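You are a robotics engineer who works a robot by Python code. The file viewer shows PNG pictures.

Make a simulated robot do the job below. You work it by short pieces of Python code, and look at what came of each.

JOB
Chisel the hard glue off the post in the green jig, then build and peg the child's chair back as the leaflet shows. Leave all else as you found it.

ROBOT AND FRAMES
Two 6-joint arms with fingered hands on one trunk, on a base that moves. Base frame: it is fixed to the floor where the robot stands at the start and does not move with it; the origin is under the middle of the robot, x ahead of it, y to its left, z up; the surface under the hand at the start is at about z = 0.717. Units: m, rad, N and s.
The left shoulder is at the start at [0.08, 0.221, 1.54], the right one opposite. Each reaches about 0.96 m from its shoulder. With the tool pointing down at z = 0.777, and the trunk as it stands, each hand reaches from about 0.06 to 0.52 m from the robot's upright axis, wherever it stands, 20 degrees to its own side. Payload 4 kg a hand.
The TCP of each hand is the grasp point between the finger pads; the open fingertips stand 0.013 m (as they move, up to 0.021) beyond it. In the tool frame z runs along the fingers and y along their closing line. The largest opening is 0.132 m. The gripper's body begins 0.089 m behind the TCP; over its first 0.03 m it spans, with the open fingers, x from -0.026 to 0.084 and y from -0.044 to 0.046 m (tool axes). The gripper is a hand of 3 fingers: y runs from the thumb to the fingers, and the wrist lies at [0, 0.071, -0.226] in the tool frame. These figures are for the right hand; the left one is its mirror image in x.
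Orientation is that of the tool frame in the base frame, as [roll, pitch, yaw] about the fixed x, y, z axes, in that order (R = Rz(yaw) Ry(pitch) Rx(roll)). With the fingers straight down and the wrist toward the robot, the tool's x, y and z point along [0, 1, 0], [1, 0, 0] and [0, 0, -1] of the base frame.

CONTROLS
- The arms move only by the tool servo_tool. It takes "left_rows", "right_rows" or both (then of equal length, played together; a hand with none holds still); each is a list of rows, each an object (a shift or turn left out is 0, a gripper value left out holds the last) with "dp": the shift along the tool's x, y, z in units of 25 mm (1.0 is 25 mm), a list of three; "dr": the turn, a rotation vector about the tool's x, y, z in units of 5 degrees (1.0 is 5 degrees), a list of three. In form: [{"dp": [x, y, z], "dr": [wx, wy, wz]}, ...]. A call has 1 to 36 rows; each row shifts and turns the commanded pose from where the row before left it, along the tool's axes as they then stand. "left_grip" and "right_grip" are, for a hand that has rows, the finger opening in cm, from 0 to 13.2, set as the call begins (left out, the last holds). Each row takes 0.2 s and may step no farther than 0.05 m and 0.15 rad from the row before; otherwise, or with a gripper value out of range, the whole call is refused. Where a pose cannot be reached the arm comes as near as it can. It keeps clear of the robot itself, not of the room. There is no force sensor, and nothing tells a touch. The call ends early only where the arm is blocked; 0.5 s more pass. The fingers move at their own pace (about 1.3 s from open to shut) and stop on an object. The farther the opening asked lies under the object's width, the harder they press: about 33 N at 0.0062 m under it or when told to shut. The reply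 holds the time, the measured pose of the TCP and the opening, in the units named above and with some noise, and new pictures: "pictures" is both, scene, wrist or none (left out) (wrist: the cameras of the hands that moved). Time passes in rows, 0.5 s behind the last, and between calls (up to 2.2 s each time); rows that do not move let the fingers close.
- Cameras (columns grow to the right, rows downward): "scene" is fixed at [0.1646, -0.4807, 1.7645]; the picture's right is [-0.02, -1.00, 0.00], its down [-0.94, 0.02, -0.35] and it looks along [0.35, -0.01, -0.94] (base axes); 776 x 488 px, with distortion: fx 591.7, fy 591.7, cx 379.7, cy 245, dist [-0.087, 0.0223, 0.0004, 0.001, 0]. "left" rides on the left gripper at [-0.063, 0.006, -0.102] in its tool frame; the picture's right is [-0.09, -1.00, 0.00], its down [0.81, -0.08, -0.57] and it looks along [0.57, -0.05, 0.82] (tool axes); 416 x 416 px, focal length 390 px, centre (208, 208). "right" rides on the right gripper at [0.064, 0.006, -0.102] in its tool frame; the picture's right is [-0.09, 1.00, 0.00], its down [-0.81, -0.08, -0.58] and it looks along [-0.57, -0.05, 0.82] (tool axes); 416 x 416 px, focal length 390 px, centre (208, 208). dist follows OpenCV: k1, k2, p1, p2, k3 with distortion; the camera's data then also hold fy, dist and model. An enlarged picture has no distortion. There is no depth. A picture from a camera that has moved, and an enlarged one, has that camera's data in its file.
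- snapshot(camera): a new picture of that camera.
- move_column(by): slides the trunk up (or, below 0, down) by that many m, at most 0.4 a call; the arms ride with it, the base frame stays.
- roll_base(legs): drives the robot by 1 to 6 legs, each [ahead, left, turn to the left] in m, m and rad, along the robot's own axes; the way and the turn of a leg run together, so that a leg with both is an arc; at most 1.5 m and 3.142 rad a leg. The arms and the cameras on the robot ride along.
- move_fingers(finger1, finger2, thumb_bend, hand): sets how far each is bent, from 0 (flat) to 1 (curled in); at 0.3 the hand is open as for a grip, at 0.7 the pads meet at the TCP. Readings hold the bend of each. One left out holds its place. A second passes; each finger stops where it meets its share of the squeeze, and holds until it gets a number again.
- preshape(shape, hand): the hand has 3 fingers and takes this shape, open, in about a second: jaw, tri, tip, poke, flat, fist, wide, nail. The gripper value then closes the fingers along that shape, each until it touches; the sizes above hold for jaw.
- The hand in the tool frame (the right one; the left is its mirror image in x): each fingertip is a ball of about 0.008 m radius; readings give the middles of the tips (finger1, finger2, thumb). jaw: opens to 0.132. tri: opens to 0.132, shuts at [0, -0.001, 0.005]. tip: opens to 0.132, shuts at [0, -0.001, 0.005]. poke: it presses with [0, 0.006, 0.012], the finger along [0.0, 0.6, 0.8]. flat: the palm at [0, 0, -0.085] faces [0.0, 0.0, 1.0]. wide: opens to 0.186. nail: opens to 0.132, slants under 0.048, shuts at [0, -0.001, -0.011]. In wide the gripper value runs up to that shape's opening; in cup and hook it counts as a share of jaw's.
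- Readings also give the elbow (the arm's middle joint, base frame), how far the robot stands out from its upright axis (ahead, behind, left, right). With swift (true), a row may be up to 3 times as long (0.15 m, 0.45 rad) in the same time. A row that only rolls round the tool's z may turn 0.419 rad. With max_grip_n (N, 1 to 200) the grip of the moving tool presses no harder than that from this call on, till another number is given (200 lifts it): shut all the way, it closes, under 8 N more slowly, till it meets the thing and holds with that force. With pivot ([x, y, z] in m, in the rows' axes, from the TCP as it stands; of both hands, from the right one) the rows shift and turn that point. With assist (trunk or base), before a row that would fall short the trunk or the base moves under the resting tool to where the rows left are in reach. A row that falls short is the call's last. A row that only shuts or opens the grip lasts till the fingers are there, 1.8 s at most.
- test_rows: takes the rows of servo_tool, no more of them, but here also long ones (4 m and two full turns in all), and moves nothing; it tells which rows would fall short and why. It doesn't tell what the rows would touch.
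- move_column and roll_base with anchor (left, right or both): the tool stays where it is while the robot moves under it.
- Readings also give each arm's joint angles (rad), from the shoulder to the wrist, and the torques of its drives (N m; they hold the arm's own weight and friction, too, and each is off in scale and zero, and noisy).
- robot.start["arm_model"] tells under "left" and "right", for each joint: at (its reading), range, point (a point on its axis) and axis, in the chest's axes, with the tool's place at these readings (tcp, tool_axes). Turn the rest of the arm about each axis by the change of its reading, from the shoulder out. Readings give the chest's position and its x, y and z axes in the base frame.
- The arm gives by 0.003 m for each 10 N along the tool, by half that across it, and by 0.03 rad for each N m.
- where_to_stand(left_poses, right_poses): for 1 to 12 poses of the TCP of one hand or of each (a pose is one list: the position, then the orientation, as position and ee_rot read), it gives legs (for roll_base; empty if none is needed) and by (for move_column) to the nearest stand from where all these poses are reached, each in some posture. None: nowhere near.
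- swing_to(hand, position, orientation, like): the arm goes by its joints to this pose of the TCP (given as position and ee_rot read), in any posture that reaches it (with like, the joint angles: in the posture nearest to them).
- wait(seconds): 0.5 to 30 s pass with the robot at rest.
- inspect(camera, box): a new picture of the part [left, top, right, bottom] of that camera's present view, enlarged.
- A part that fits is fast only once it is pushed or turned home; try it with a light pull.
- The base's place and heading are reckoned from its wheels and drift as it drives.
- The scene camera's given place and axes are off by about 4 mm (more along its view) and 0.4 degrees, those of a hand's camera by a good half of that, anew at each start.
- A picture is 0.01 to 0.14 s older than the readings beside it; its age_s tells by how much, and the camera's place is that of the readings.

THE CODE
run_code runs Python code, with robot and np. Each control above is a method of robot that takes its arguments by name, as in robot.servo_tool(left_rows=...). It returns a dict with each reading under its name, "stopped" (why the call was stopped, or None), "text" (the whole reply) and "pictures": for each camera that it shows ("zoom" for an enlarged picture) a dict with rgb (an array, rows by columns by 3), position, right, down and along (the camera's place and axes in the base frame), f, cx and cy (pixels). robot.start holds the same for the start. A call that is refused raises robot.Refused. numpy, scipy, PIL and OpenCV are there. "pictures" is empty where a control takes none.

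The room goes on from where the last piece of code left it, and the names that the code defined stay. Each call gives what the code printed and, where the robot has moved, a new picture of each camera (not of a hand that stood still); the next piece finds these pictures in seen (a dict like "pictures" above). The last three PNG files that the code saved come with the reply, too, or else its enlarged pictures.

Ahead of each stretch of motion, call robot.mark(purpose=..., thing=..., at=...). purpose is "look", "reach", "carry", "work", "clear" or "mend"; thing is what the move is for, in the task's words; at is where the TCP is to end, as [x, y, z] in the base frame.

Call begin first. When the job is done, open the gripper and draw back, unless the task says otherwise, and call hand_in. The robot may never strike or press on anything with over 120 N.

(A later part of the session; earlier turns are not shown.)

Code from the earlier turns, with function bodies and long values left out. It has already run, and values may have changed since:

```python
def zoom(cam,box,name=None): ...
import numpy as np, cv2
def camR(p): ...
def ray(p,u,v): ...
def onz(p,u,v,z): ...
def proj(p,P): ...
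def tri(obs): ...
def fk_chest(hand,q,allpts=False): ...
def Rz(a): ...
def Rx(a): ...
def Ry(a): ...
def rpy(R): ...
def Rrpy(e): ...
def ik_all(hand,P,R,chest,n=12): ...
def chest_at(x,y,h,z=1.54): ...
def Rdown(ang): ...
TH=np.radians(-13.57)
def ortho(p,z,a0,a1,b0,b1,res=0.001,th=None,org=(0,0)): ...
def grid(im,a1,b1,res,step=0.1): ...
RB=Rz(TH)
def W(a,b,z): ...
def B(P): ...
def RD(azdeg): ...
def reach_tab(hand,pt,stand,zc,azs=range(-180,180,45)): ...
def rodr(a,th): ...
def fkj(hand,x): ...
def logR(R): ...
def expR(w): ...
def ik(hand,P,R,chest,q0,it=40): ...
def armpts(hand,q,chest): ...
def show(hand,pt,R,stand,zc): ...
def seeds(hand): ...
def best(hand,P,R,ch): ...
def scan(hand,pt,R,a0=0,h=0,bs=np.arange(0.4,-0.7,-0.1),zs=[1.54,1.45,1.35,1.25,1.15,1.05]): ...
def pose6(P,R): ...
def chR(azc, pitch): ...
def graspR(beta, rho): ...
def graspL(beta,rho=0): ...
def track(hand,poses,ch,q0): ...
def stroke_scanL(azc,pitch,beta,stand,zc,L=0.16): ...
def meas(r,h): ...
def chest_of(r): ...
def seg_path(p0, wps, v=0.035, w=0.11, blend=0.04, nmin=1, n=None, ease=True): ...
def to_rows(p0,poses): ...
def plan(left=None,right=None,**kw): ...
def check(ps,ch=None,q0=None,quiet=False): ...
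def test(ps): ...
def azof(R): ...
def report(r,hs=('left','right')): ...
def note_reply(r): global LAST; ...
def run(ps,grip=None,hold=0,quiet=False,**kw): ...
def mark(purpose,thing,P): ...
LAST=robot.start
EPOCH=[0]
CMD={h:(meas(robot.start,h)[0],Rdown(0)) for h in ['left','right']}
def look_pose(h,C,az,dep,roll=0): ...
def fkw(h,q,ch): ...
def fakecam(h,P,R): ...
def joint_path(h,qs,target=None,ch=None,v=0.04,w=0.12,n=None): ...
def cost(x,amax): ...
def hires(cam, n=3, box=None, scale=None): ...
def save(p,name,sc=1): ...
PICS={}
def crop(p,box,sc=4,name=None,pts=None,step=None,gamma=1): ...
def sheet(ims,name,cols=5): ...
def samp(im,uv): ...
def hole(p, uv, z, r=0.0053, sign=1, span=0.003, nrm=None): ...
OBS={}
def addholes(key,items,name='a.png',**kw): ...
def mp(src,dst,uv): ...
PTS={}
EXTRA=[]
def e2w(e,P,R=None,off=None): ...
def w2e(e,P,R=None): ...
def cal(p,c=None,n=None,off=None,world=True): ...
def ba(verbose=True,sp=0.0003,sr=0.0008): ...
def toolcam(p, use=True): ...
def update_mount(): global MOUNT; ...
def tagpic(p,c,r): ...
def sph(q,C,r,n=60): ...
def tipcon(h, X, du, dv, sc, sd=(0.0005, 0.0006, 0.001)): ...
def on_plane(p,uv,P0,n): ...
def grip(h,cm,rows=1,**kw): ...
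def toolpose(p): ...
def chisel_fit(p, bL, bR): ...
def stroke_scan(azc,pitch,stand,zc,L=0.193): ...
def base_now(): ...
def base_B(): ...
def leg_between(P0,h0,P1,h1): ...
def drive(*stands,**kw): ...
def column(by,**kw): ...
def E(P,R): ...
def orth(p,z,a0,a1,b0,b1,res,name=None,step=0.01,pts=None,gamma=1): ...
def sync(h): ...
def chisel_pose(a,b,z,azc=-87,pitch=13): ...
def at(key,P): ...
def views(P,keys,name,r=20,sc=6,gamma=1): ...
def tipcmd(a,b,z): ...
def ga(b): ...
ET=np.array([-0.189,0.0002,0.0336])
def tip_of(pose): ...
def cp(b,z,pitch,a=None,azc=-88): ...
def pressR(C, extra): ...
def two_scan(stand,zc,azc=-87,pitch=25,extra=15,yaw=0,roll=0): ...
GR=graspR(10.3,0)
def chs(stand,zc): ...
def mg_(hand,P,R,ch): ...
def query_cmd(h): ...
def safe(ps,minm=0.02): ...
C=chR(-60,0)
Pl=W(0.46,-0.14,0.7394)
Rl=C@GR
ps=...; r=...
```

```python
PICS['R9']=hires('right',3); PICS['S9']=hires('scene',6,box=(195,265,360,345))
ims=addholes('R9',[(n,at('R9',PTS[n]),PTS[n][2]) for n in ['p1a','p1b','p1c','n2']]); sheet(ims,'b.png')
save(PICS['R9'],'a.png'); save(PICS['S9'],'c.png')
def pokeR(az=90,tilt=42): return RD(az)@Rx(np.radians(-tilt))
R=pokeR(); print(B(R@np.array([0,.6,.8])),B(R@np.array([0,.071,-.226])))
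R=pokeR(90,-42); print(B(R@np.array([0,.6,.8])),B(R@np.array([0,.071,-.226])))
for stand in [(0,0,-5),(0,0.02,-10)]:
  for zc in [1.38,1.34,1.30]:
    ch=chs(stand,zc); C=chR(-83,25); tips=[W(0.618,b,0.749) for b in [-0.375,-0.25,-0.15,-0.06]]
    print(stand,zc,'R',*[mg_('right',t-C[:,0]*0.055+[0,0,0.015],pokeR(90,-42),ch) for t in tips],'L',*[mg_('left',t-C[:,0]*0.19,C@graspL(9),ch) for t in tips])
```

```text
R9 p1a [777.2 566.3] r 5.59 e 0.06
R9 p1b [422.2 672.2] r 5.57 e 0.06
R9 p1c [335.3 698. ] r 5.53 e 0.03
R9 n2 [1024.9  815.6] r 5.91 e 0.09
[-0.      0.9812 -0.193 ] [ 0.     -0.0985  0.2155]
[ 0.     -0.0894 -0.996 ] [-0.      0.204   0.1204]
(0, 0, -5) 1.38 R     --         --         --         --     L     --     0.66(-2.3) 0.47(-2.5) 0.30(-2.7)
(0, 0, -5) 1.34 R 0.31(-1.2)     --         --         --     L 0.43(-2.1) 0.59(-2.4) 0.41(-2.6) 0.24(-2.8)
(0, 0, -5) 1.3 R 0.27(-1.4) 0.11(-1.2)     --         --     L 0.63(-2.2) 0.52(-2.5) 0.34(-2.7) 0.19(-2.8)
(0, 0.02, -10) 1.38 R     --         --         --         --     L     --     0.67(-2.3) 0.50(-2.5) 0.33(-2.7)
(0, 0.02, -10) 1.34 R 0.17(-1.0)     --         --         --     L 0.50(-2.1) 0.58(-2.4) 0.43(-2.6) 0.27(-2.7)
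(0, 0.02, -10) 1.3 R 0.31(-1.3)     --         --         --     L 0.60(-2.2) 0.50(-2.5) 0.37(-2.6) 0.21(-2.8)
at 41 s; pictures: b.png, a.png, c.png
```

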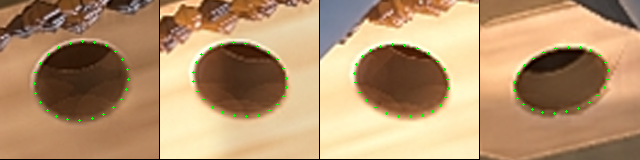

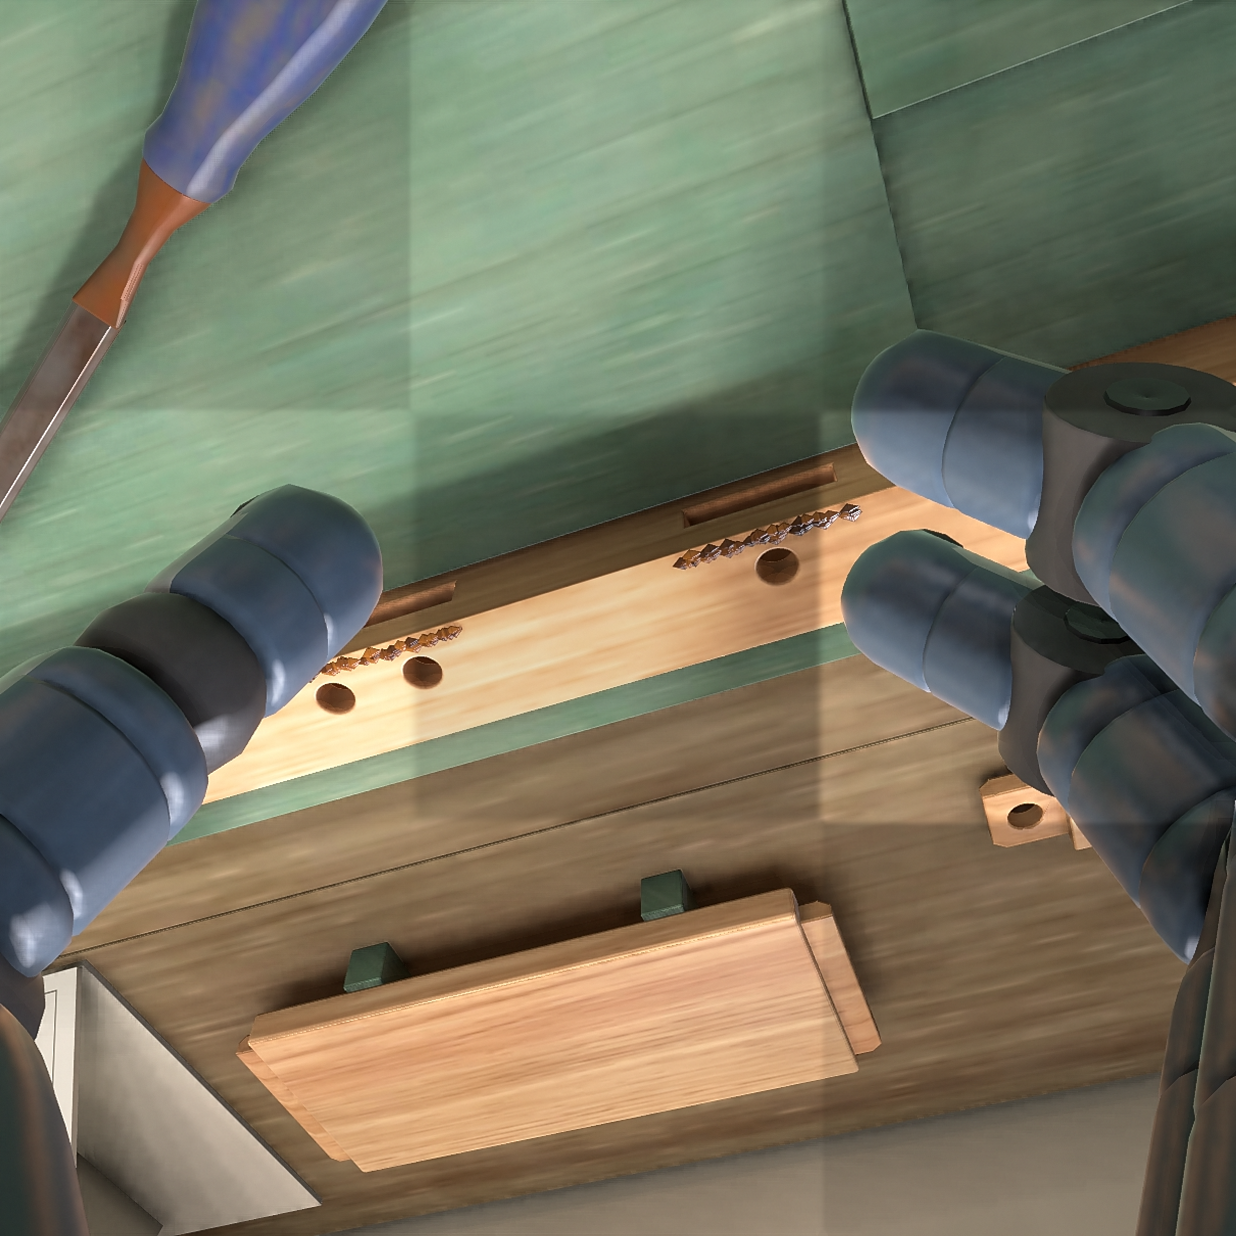

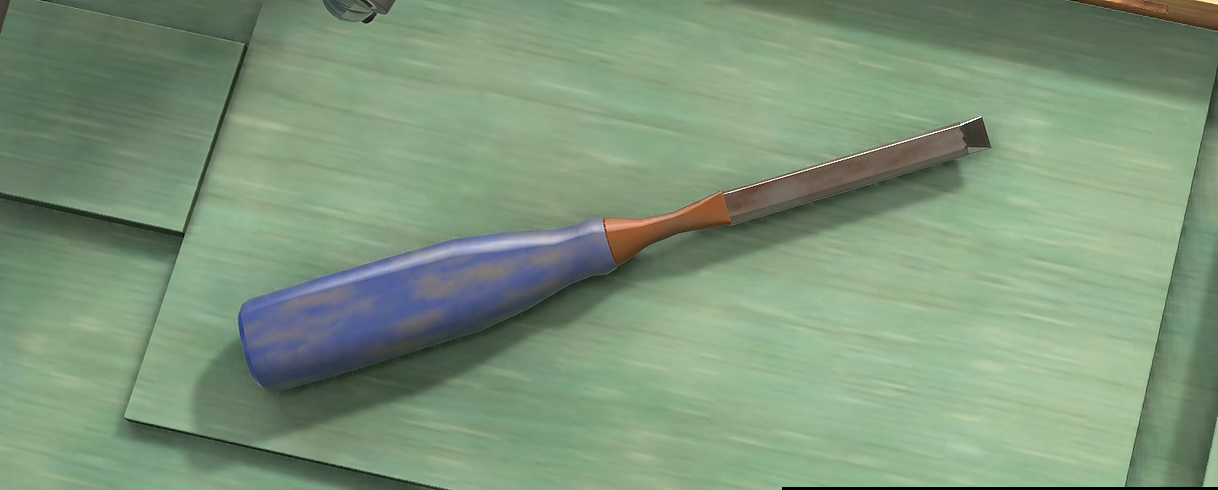

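```python
ba(False)
Rpr=RB@Rx(np.radians(10))@RB.T@RD(-120); print(B(Rpr@np.array([0,.071,-.226])))
stand=(0,0.01,-7)
for zc in [1.36,1.33]:
    ch=chs(stand,zc); C=chR(-83,25); tips=[W(0.618,b,0.749) for b in [-0.375,-0.25,-0.15,-0.06]]
    print(stand,zc,'R',*[mg_('right',t-C[:,0]*0.055+[0,0,0.015],Rpr,ch) for t in tips],'L',*[mg_('left',t-C[:,0]*0.19,C@graspL(9),ch) for t in tips])
S9c=cal('S9'); e9=(onz(S9c,982,116,0.735)+onz(S9c,991,148,0.735))/2; b9=(onz(S9c,243,303,0.735)+onz(S9c,270,390,0.735))/2
print(B(e9),B(b9),np.degrees(np.arctan2(*B(e9-b9)[1::-1])))
mark('reach','chisel',W(0.46,-0.14,0.74))
r=drive(stand)
```

```text
cost 15.9
left [0.26 2.38 2.23] [-0.146  0.06  -0.159] +- [1.46 1.57 0.98] [0.188 0.195 0.13 ]
right [-0.12 -0.14 -0.03] [0.025 0.04  0.014] +- [0.58 0.69 0.85] [0.102 0.091 0.089]
scene [ 3.49  3.12 -0.48] [-0.032 -0.093 -0.077] +- [2.3  2.74 2.32] [0.149 0.119 0.078]
epoch 1 [0.88 3.92] -0.669 +- [0.98 1.41] 0.097
S1 max res mm 0.66 eL
S1post max res mm 0.64 pTN
[-0.0355 -0.0998  0.2119]
(0, 0.01, -7) 1.36 R 0.52(+1.7) 0.64(+1.9) 0.78(+2.0) 0.85(+2.2) L     --     0.64(-2.4) 0.45(-2.5) 0.29(-2.7)
(0, 0.01, -7) 1.33 R 0.46(+1.8) 0.58(+2.0) 0.71(+2.1) 0.78(+2.2) L 0.51(-2.1) 0.58(-2.4) 0.40(-2.6) 0.24(-2.8)
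[ 0.5578 -0.3093  0.735 ] [ 0.4322 -0.0874  0.735 ] -60.492223831918466
legs [[-0.019, -0.043, -1.011]] base (np.float64(0.0003), np.float64(0.0141), -5.43)
left B [0.3958 0.434  1.0946] az -45.4 err mm [ 1.3 -5.5 -0.2] deg [0.02 0.12 0.09] w 0.132 q [ 0.84 -0.18  2.25 -0.19 -1.81 -1.42]
right B [ 0.1682 -0.5121  0.9009] az 19.5 err mm [ 2.1 -6.4  0.9] deg [-0.07  0.19  0.22] w 0.0501 q [ 0.92 -0.16  1.67 -0.68 -1.68 -1.36]
t 43.6 stopped None chest z 1.5594 base [0.0032, 0.0096, -0.32]
at 44 s; pictures: scene, right, left
```

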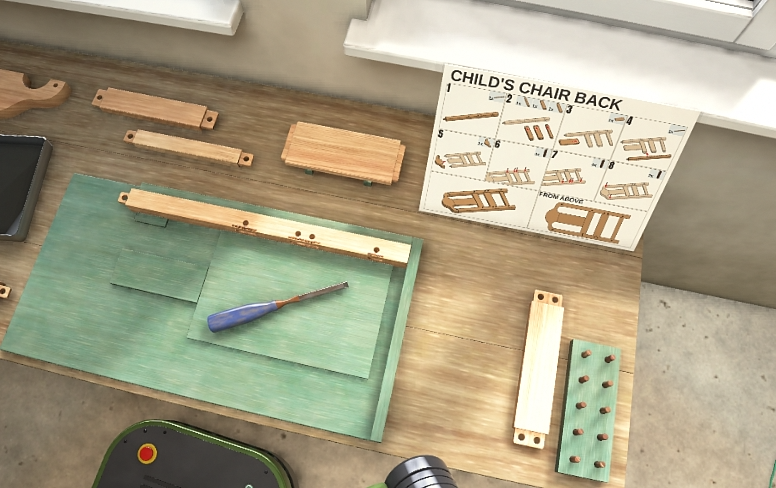

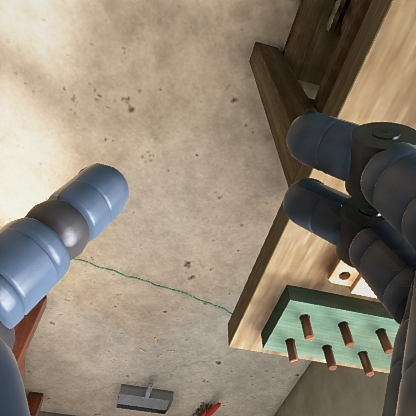

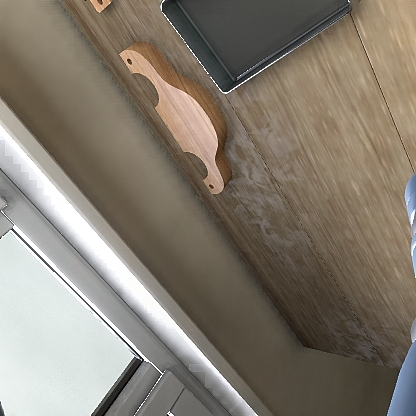

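```python
sync('left'); sync('right'); print(query_cmd('left'),query_cmd('right'))
PICS['L10']=hires('left',4,box=(70,0,260,208)); PICS['R10']=hires('right',4,box=(230,230,416,416)); PICS['S10']=hires('scene',4)
save(PICS['L10'],'a.png',1.3); save(PICS['R10'],'b.png',1.3)
ch=chest_of(LAST); DZ=1.33-ch[0][2]
C9=chR(-60.5,0); ball9=e9-C9[:,0]*0.19; ball9[2]=0.7346; RgL=C9@graspL(9); PgL=ball9-RgL[:,2]*0.0045
tl=E(PgL-RgL[:,2]*0.075-[0,0,DZ],RgL); trr=E(W(0.56,-0.47,0.87-DZ),Rpr)
qL=best('left',*tl,ch); qR=best('right',*trr,ch); print(qL,qR)
pl=joint_path('left',[qL[0][0]],tl); pr=joint_path('right',[qR[0][0]],trr); n=max(len(pl),len(pr))
ps={'left':joint_path('left',[qL[0][0]],tl,n=n),'right':joint_path('right',[qR[0][0]],trr,n=n)}; safe(ps)
for a,b in list(zip(ps['left'],ps['right']))[::3]: print(B(a[0]).round(2),B(b[0]).round(2))
```

```text
[0.0497 1.1642 1.2002] [ 0.0084 -0.3347  0.739 ]
[(array([-0.8166,  0.2233,  0.    ,  1.6394, -0.6663, -1.5868, -1.7686]), np.float64(0.4203074066975596))] [(array([ 0.5558,  0.606 ,  0.    ,  1.1796,  0.881 , -1.8682,  1.7182]), np.float64(0.13893576176707145))]
left rows 26 err 0.0000 margin (0.2, 4, 0) dq 0.07 elbow z 1.18 q [-0.82  0.22  1.64 -0.67 -1.59 -1.77]
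right rows 26 err 0.0000 margin (0.14, 4, 25) dq 0.13 elbow z 1.18 q [ 0.56  0.61  1.18  0.88 -1.87  1.72]
[0.4  0.43 1.09] [ 0.18 -0.52  0.9 ]
[0.45 0.38 1.08] [ 0.25 -0.55  0.9 ]
[0.49 0.33 1.07] [ 0.31 -0.57  0.92]
[0.52 0.26 1.06] [ 0.37 -0.59  0.94]
[0.54 0.18 1.05] [ 0.42 -0.6   0.96]
[0.54 0.1  1.05] [ 0.46 -0.59  0.98]
[0.53 0.02 1.04] [ 0.5  -0.57  1.01]
[ 0.5  -0.05  1.04] [ 0.54 -0.53  1.04]
[ 0.47 -0.12  1.04] [ 0.56 -0.48  1.09]
at 44 s; pictures: scene, a.png, b.png
```

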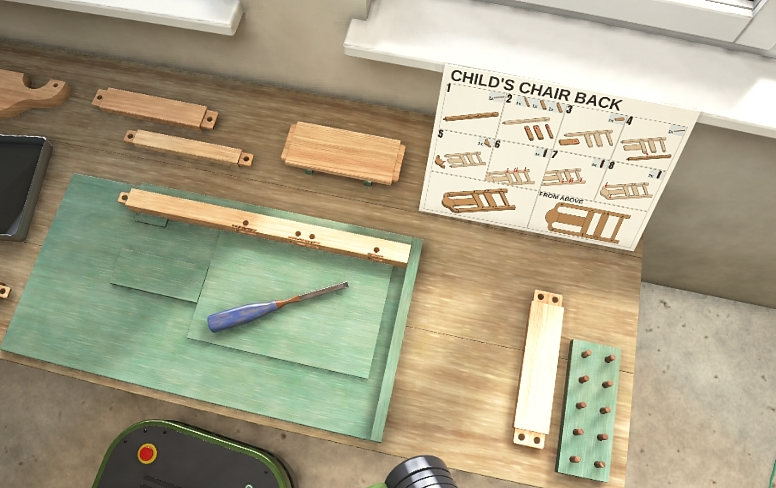

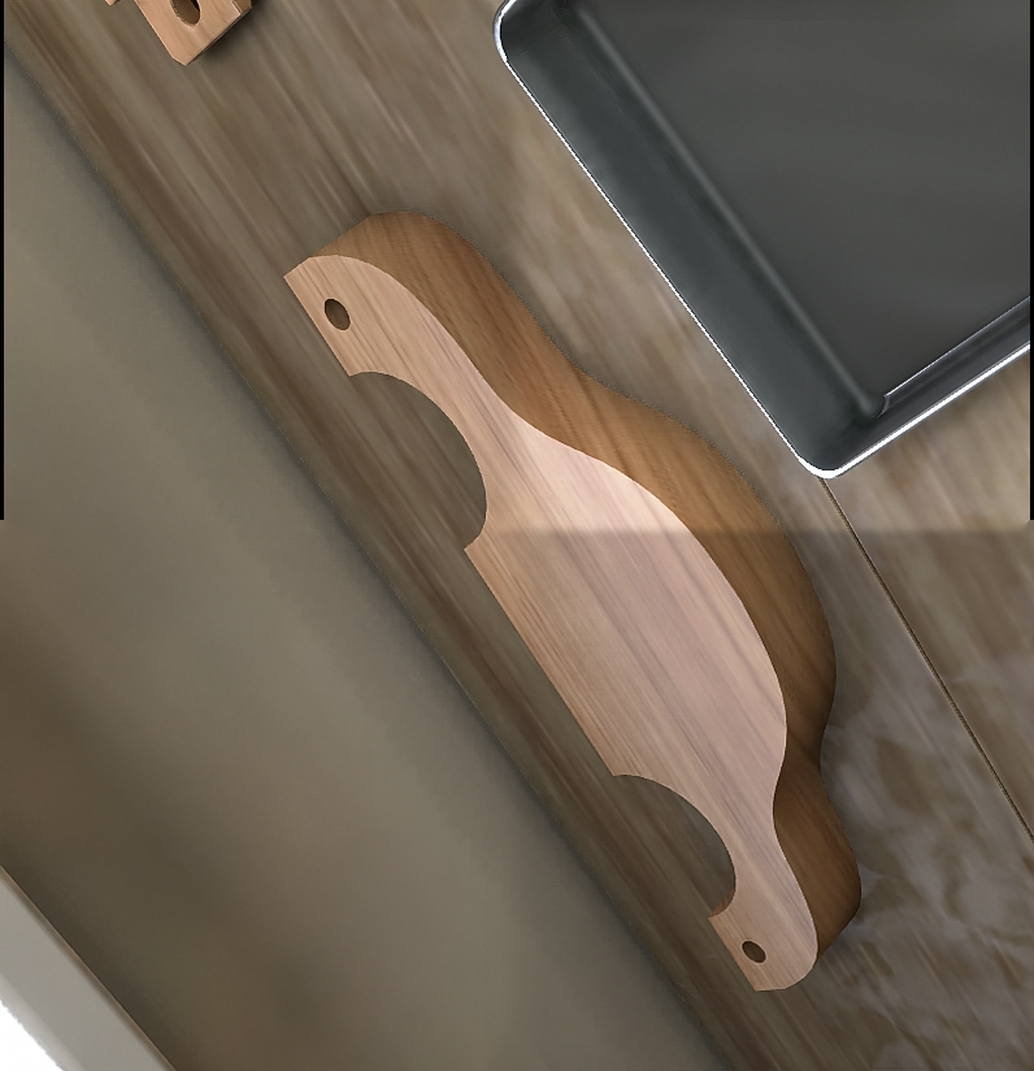

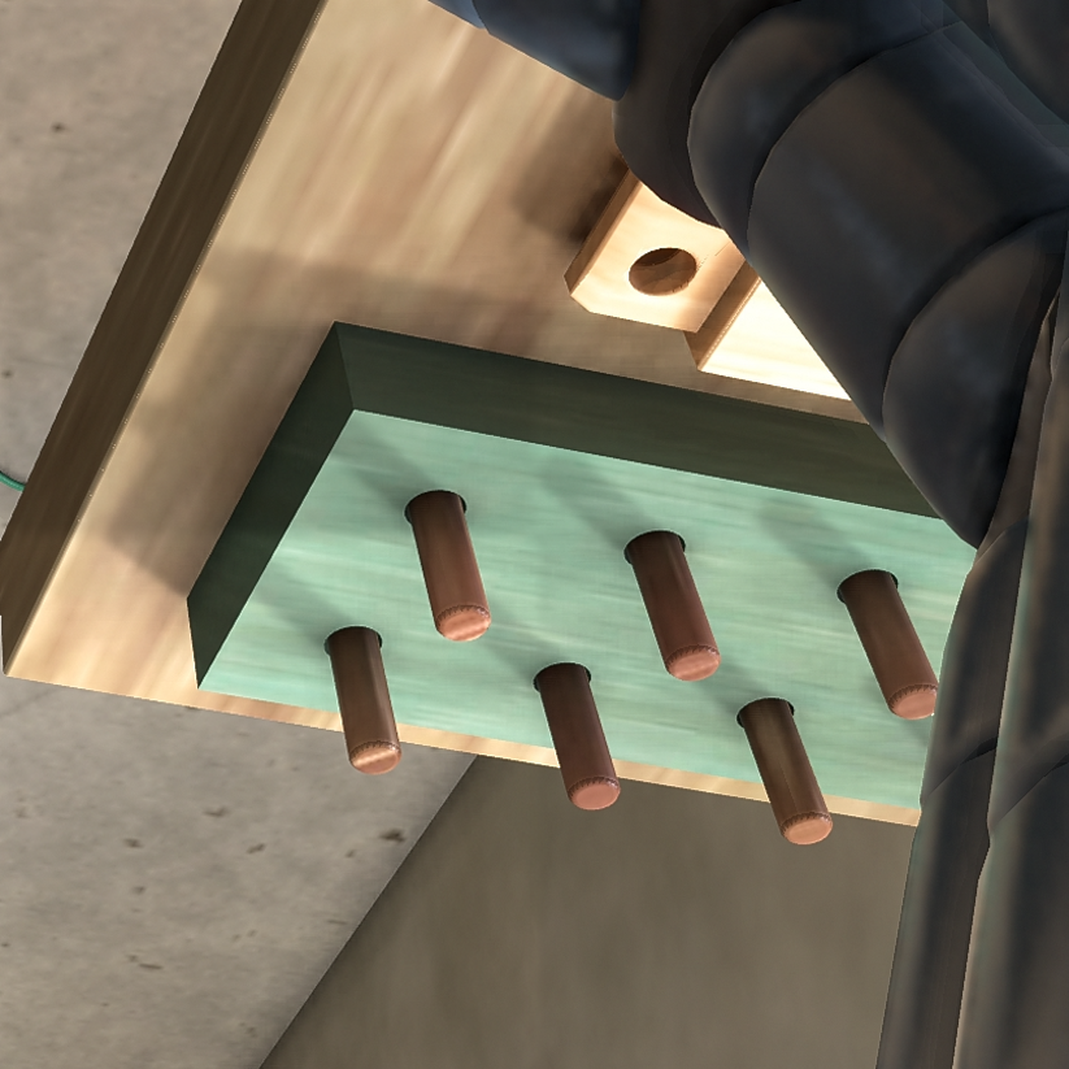

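```python
mark('reach','chisel',E(PgL,RgL)[0])
r=run(ps,grip={'left':5.0},pictures='none')
r=robot.preshape(shape='poke',hand='right'); note_reply(r); print(r['right_fingertips'],r['right_bend'],r['right_width'])
r=column(DZ)
PICS['L11']=hires('left',3); PICS['R11']=hires('right',3); save(PICS['L11'],'a.png'); save(PICS['R11'],'b.png')
```

```text
left B [ 0.462  -0.1291  1.0419] az -149.7 err mm [ 1.6  2.7 -0.6] deg [-0.07 -0.21  0.09] w 0.0506 q [-0.82  0.2   1.67 -0.67 -1.59 -1.77]
right B [ 0.5636 -0.4683  1.1   ] az -119.5 err mm [-2.5 -0.9  0.6] deg [ 0.1  -0.05  0.23] w 0.0501 q [ 0.56  0.58  1.24  0.89 -1.89  1.74]
t 50.1 stopped None chest z 1.5593 base [0.0031, 0.0096, -0.32]
[[0.0122, 0.0136, -0.0211], [-0.0121, 0.0134, -0.0211], [-0.0004, 0.0248, -0.013]] [0.75, 0.75, 0.75] 0.0
left B [ 0.4614 -0.1289  0.8147] az -149.7 err mm [ 1.1  2.9 -2. ] deg [-0.04 -0.26  0.1 ] w 0.0506 q [-0.82  0.2   1.67 -0.67 -1.59 -1.77]
right B [ 0.5642 -0.4674  0.8719] az -119.5 err mm [-1.9  0.1 -1.7] deg [ 0.1  -0.05  0.23] w 0.0 q [ 0.56  0.58  1.23  0.89 -1.88  1.73]
t 54.9 stopped None chest z 1.3335 base [0.0031, 0.0096, -0.32]
at 55 s; pictures: scene, right, left, a.png, b.png
```

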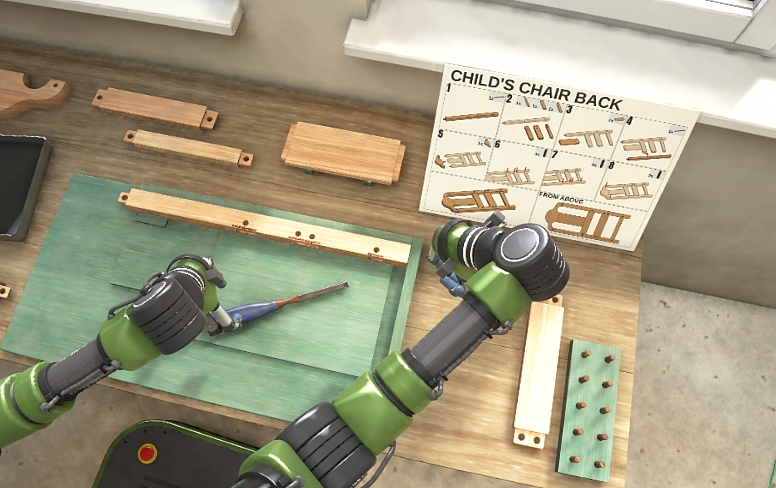

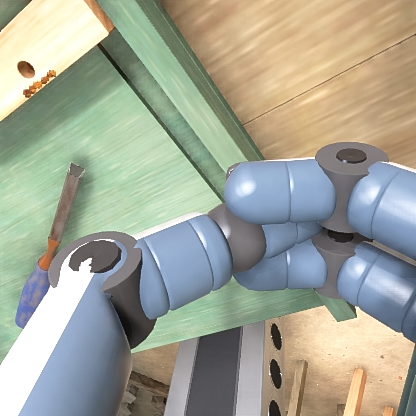

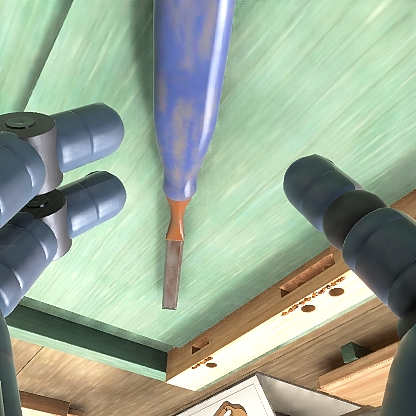

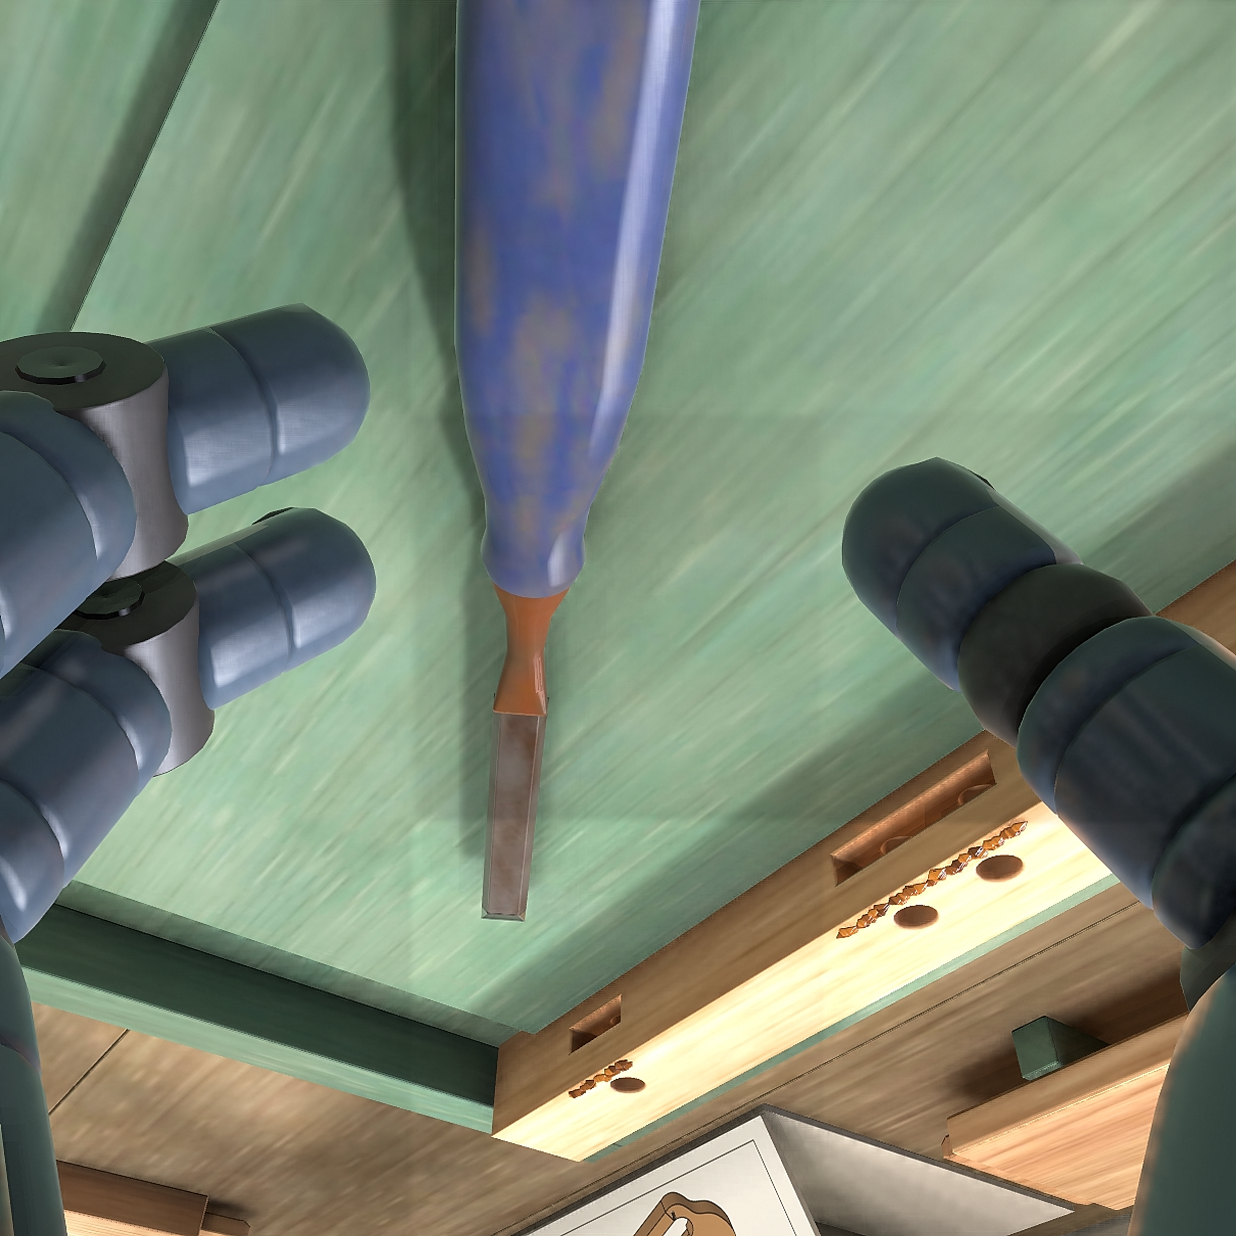

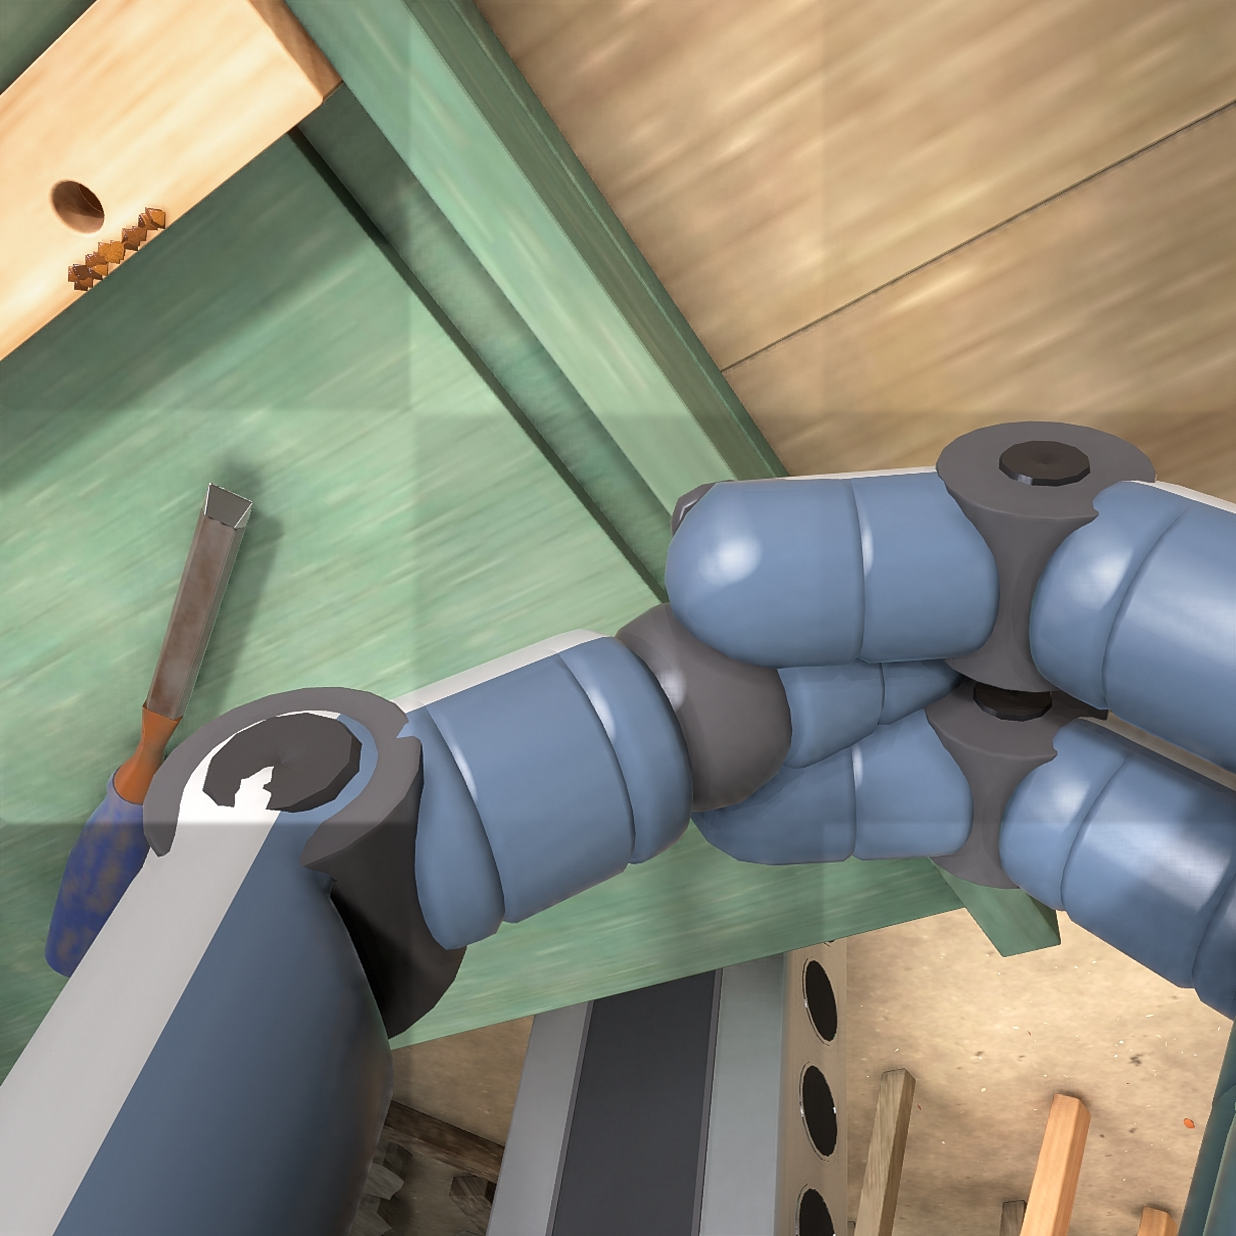

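```python
print(LAST['right_fingertips'],LAST['right_bend'],LAST['right_shape'],LAST['left_fingertips'])
ims=addholes('L11',[('p1b',(999,867),0.749),('p1c',(915,916),0.749),('p1d',(627,1084),0.749)])
ims+=addholes('R11',[('p1d',(78,206),0.749)])
ims+=addholes('R10',[('w4',(662/1.3,271/1.3),0.7205)])
ims+=addholes('L10',[('c1',(337/1.3,314/1.3),0.736),('c2',(754/1.3,951/1.3),0.736)])
sheet(ims,'a.png',8)
sheet([crop(PICS['L11'],(470,890,540,940),6,step=10),crop(PICS['R11'],(195,475,265,535),6,step=10),crop(PICS['S9'],(945,105,1005,165),6,step=10),
       crop(PICS['L11'],(470,1110,540,1160),6,step=10),crop(PICS['R11'],(290,70,360,130),6,step=10),crop(PICS['L11'],(550,1135,610,1185),6,step=10)],'b.png',3)
update_mount()
q=toolcam(PICS['L11'],False); pts=np.vstack([sph(q,np.array(c),rr) for c,rr in zip([[-0.012,0.0333,0.005],[0.012,0.0333,0.005],[0,-0.0345,0.0038]],[.008,.008,.009])])
crop(PICS['L11'],(100,270,1180,720),1.4,'c.png',pts=pts,step=50)
```

```text
[[0.0124, 0.0133, -0.0213], [-0.0121, 0.0134, -0.0211], [0.0002, 0.026, -0.0147]] [0.75, 0.75, 0.76] poke [[-0.0117, 0.0327, 0.005], [0.0124, 0.0329, 0.0048], [0.0, -0.034, 0.004]]
L11 p1b [999.2 867.6] r 5.41 e 0.08
L11 p1c [915.5 916.5] r 5.45 e 0.08
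L11 p1d [ 627.3 1084.6] r 5.41 e 0.07
R11 p1d [ 77.8 207. ] r 5.40 e 0.05
R10 w4 [509.9 208.8] r 5.92 e 0.03
L10 c1 [259.  241.6] r 5.27 e 0.05
L10 c2 [579.9 731.9] r 5.23 e 0.08
left 4 [ -63.43    5.8  -101.97] [1.37 0.96 0.47] [0.059 0.127 0.06 ]
right 13 [  63.68    7.2  -102.  ] [1.12 0.71 0.68] [0.056 0.05  0.081]
at 55 s; pictures: a.png, b.png, c.png
```

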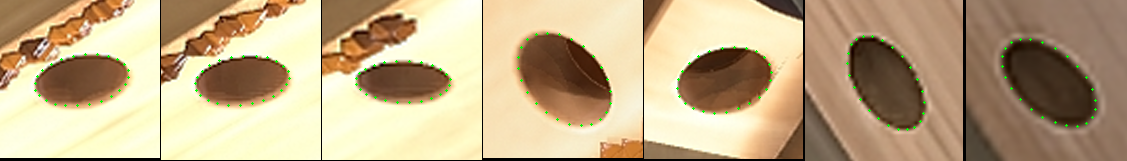

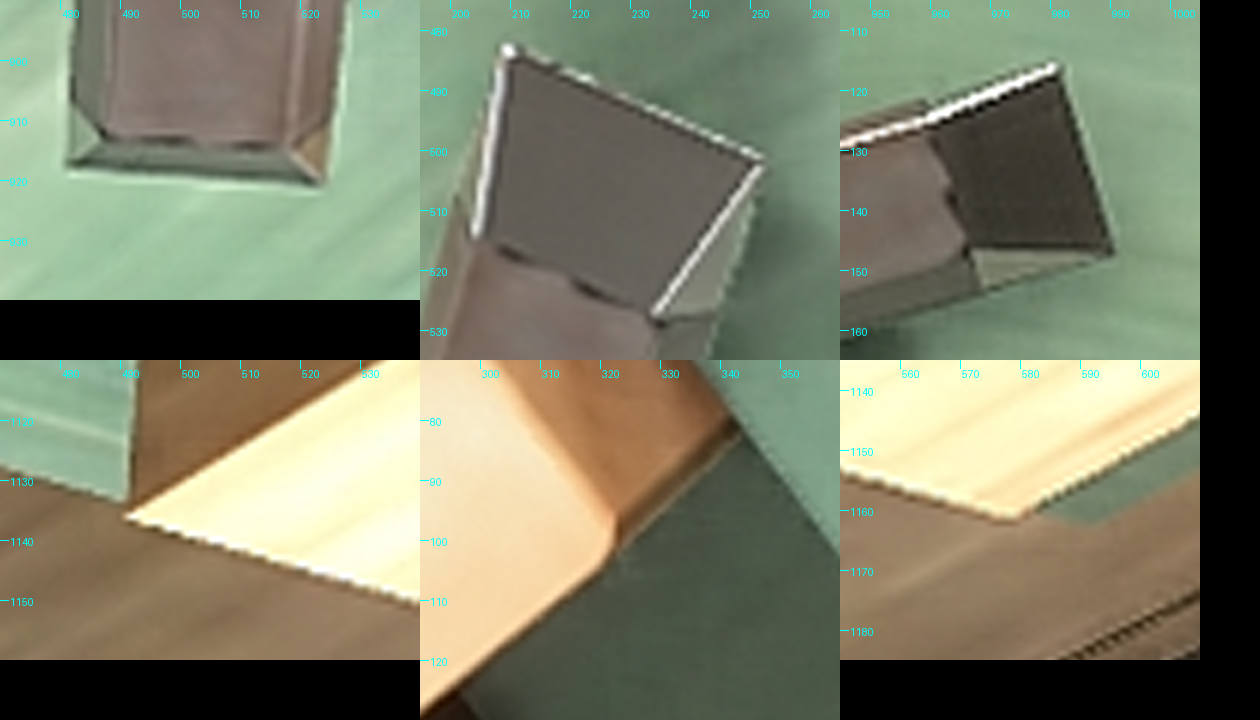

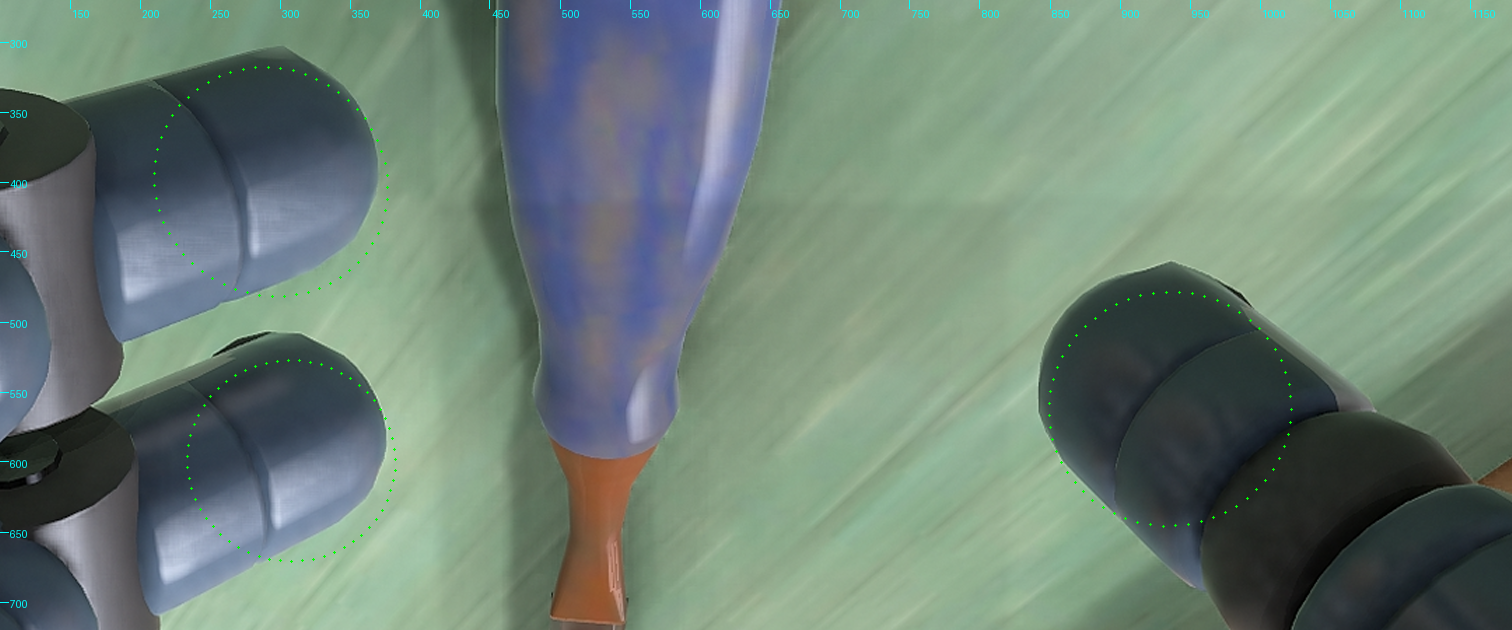

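```python
_um=update_mount
def update_mount():
    _um()
    MOUNT['left']=(np.array([-0.0636,0.0064,-0.102]),MOUNT['left'][1]); MOUNT['right']=(np.array([0.0636,0.0064,-0.102]),MOUNT['right'][1])
update_mount()
EXTRA[:]=[tipcon('right',[0,0,0.005],-0.0002,0.0003,0.998,sd=(0.0005,0.0006,0.0012)),tipcon('left',[0,0,0.005],-0.00125,-0.0021,1.0,sd=(0.0005,0.0006,0.0015))]
for n,a,b,c in [('e9L',(523.8,920.6),(209.3,482.5),(981,115.8)),('e9R',(480.8,917.6),(252.6,501),(990.7,147.2)),('b9L',(518.5,914.7),(204,514.5),(959.5,125.5)),('b9R',(487.5,912.8),(234,528),(966.5,146.2))]:
    OBS[('L11',n)]=np.array(a); OBS[('R11',n)]=np.array(b); OBS[('S9',n)]=np.array(c)
OBS[('L11','pTN')]=np.array((490.5,1135.7)); OBS[('L11','pTF')]=np.array((579,1162)); OBS[('R11','pTN')]=np.array((323.5,100.5)); OBS[('L11','fenO')]=np.array((592.5,1162.5))
ba()
```

```text
left 4 [ -63.43    5.8  -101.97] [1.37 0.96 0.47] [0.059 0.127 0.06 ]
right 13 [  63.68    7.2  -102.  ] [1.12 0.71 0.68] [0.056 0.05  0.081]
cost 30.7
left [0.55 2.6  1.54] [-0.009  0.161 -0.142] +- [0.52 0.58 0.6 ] [0.08  0.104 0.073]
right [-0.12 -0.06 -0.25] [ 0.087  0.081 -0.036] +- [0.37 0.51 0.59] [0.087 0.069 0.059]
scene [2.5  3.89 0.09] [ 0.005 -0.046 -0.117] +- [1.74 2.19 1.21] [0.119 0.09  0.046]
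epoch 1 [0.33 3.23] -0.666 +- [0.62 1.04] 0.086
epoch 2 [0.37 0.51] 0.489 +- [0.72 0.85] 0.06
L0 max res mm 0.07 pLF [-0.06  0.24  0.13] [-0.027  0.004 -0.023]
L1 max res mm 0.02 p2a [-0.1   0.09  0.05] [-0.023 -0.022 -0.009]
L10 max res mm 0.06 c1 [ 0.09 -0.14 -0.03] [0.043 0.022 0.013]
L11 max res mm 0.16 pTF [-0.05  0.01 -0.05] [ 0.002 -0.004  0.012]
R0 max res mm 0.15 bL [-0.04  0.1   0.21] [-0.003  0.004 -0.027]
R1 max res mm 0.09 eR [ 0.07  0.06 -0.18] [-0.024 -0.003  0.007]
R10 max res mm 0.10 w4 [ 0.07 -0.48  0.04] [ 0.081  0.009 -0.024]
R11 max res mm 0.07 e9R [ 0.11 -0.24 -0.12] [0.021 0.014 0.003]
R2 max res mm 0.08 eL [-0.2   0.14 -0.07] [-0.018 -0.018  0.013]
R4 max res mm 0.05 p1a [-0.29  0.19 -0.07] [-0.016 -0.035  0.009]
R9 max res mm 0.10 p1c [0.2  0.13 0.2 ] [-0.019  0.027  0.016]
S1 max res mm 0.59 eL
S1post max res mm 0.91 pTN
S4 max res mm 0.18 p1a
S9 max res mm 0.49 b9L
     b9L [ 0.5574 -0.3     0.7387] [0.4 0.4 0.7]
     b9R [ 0.5503 -0.3041  0.7388] [0.4 0.4 0.7]
      bL [ 0.5623 -0.5554  0.7214] [0.4 0.4 0.7]
      bR [ 0.561  -0.5635  0.7212] [0.4 0.4 0.7]
      c1 [0.8495 0.4054 0.7382] [1.1 1.  1.5]
      c2 [0.8551 0.6679 0.7382] [1.6 1.4 1.5]
     e4L [ 0.6208 -0.058   0.7687] [0.4 0.5 0.7]
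     e4R [ 0.6088 -0.0585  0.7691] [0.4 0.5 0.7]
     e9L [ 0.5629 -0.3062  0.7355] [0.4 0.4 0.7]
     e9R [ 0.5529 -0.3122  0.7354] [0.4 0.4 0.7]
      eL [ 0.5704 -0.5549  0.7181] [0.4 0.4 0.8]
      eR [ 0.5685 -0.5666  0.7182] [0.4 0.4 0.8]
      fL [ 0.4802 -0.5401  0.7216] [0.4 0.4 0.8]
      fR [ 0.478  -0.5506  0.7221] [0.4 0.4 0.8]
    fenL [0.6701 0.1332 0.7395] [0.6 0.6 0.7]
    fenO [ 0.6711 -0.4259  0.7392] [0.4 0.4 0.7]
      m1 [0.8489 0.309  0.7204] [1.1 1.  0.8]
      m2 [0.8453 0.056  0.7204] [0.9 0.7 0.8]
      n1 [0.7728 0.2063 0.7204] [0.9 0.8 0.8]
      n2 [ 0.7715 -0.0465  0.7203] [0.7 0.5 0.8]
     p1a [ 0.6278 -0.0965  0.7494] [0.4 0.4 0.7]
     p1b [ 0.6279 -0.1983  0.7494] [0.4 0.4 0.7]
     p1c [ 0.628  -0.2253  0.7494] [0.4 0.4 0.7]
     p1d [ 0.6282 -0.3464  0.7494] [0.4 0.3 0.7]
     p1t [0.6331 0.157  0.736 ] [0.8 1.1 2.2]
     p2a [0.3973 0.5787 0.7371] [0.9 0.9 1.1]
     p2b [0.3966 0.6802 0.7371] [1.1 1.  1.1]
     p2c [0.3964 0.7071 0.7371] [1.1 1.  1.1]
     p2d [0.3955 0.828  0.7371] [1.4 1.3 1.1]
     p2t [0.4038 0.3268 0.7248] [0.7 1.1 1.1]
     pLF [0.6502 0.143  0.7494] [0.6 0.6 0.7]
     pTF [ 0.6512 -0.4057  0.7494] [0.4 0.4 0.7]
     pTN [ 0.6157 -0.4059  0.7494] [0.4 0.3 0.7]
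   padFL [0.5356 0.1282 0.7262] [0.5 0.6 0.8]
    plat [ 0.6148 -0.3814  0.7225] [0.5 0.5 1.1]
      w1 [ 0.6145 -0.6574  0.7204] [0.5 0.5 0.8]
      w2 [ 0.6145 -0.6842  0.7203] [0.5 0.5 0.8]
      w3 [ 0.3619 -0.6577  0.7204] [0.5 0.5 0.8]
      w4 [ 0.3619 -0.6847  0.7204] [0.6 0.6 0.8]
at 55 s; pictures: none, as the robot has not moved
```

```python
def actual(h):
    p=robot.snapshot(camera=h)['pictures'][h]; p['cam']=h; p['epoch']=EPOCH[0]
    return toolpose(p)
def fix(h,rot=True):
    P,R=w2e(EPOCH[0],*actual(h)); Pc,Rc=CMD[h]
    print('fix',h,(B(P-Pc)*1000).round(1),np.degrees(RB.T@logR(R@Rc.T)).round(2)); CMD[h]=(P,R if rot else Rc)
fix('left'); fix('right')
e9=(PTS['e9L']+PTS['e9R'])/2
ball9=e9-C9[:,0]*0.188; ball9[2]=0.7349; RgL=C9@graspL(10); PgL=ball9-RgL[:,2]*0.0045
ps=plan(left=[E(PgL-RgL[:,2]*0.03,RgL),E(PgL,RgL)],v=0.018,blend=0.015); safe(ps)
mark('reach','chisel',E(PgL,RgL)[0])
r=run(ps,pictures='wrist'); PICS['L12']=hires('left',3,box=(140,277,277,416)); print(B(toolpose('L12')[0]),B(PgL))
r=grip('left',0.0,pictures='wrist'); print(r['left_fingertips'])
PICS['L13']=hires('left',3,box=(140,277,277,416)); sheet([crop(PICS[k],(60,240,260,416),4,step=20) for k in ['L12','L13']],'a.png')
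```

```text
fix left [ 1.5  2.2 -2.5] [-0.04 -0.11  0.04]
fix right [-0.9  0.1 -2. ] [0.1  0.01 0.12]
left rows 6 err 0.0000 margin (0.45, 4, 0) dq 0.06 elbow z 0.98 q [-0.83  0.23  1.4  -0.68 -1.39 -1.62]
left B [ 0.4613 -0.1491  0.7409] az -150.9 err mm [-2.1  0.3  1.6] deg [ 0.12 -0.04  0.09] w 0.0506 q [-0.84  0.22  1.42 -0.68 -1.4  -1.62]
t 56.6 stopped None chest z 1.3337 base [0.0031, 0.0096, -0.32]
[ 0.4643 -0.1449  0.7406] [ 0.4649 -0.1449  0.7393]
left B [ 0.4629 -0.1497  0.7396] az -150.9 err mm [-0.4 -0.3  0.3] deg [0.09 0.02 0.14] w 0.0274 q [-0.84  0.22  1.43 -0.68 -1.4  -1.62]
t 58.2 stopped None chest z 1.3336 base [0.0031, 0.0096, -0.32]
[[-0.0117, 0.0223, 0.005], [0.0121, 0.021, 0.0048], [0.0003, -0.0183, 0.0023]]
at 58 s; pictures: scene, left, a.png
```

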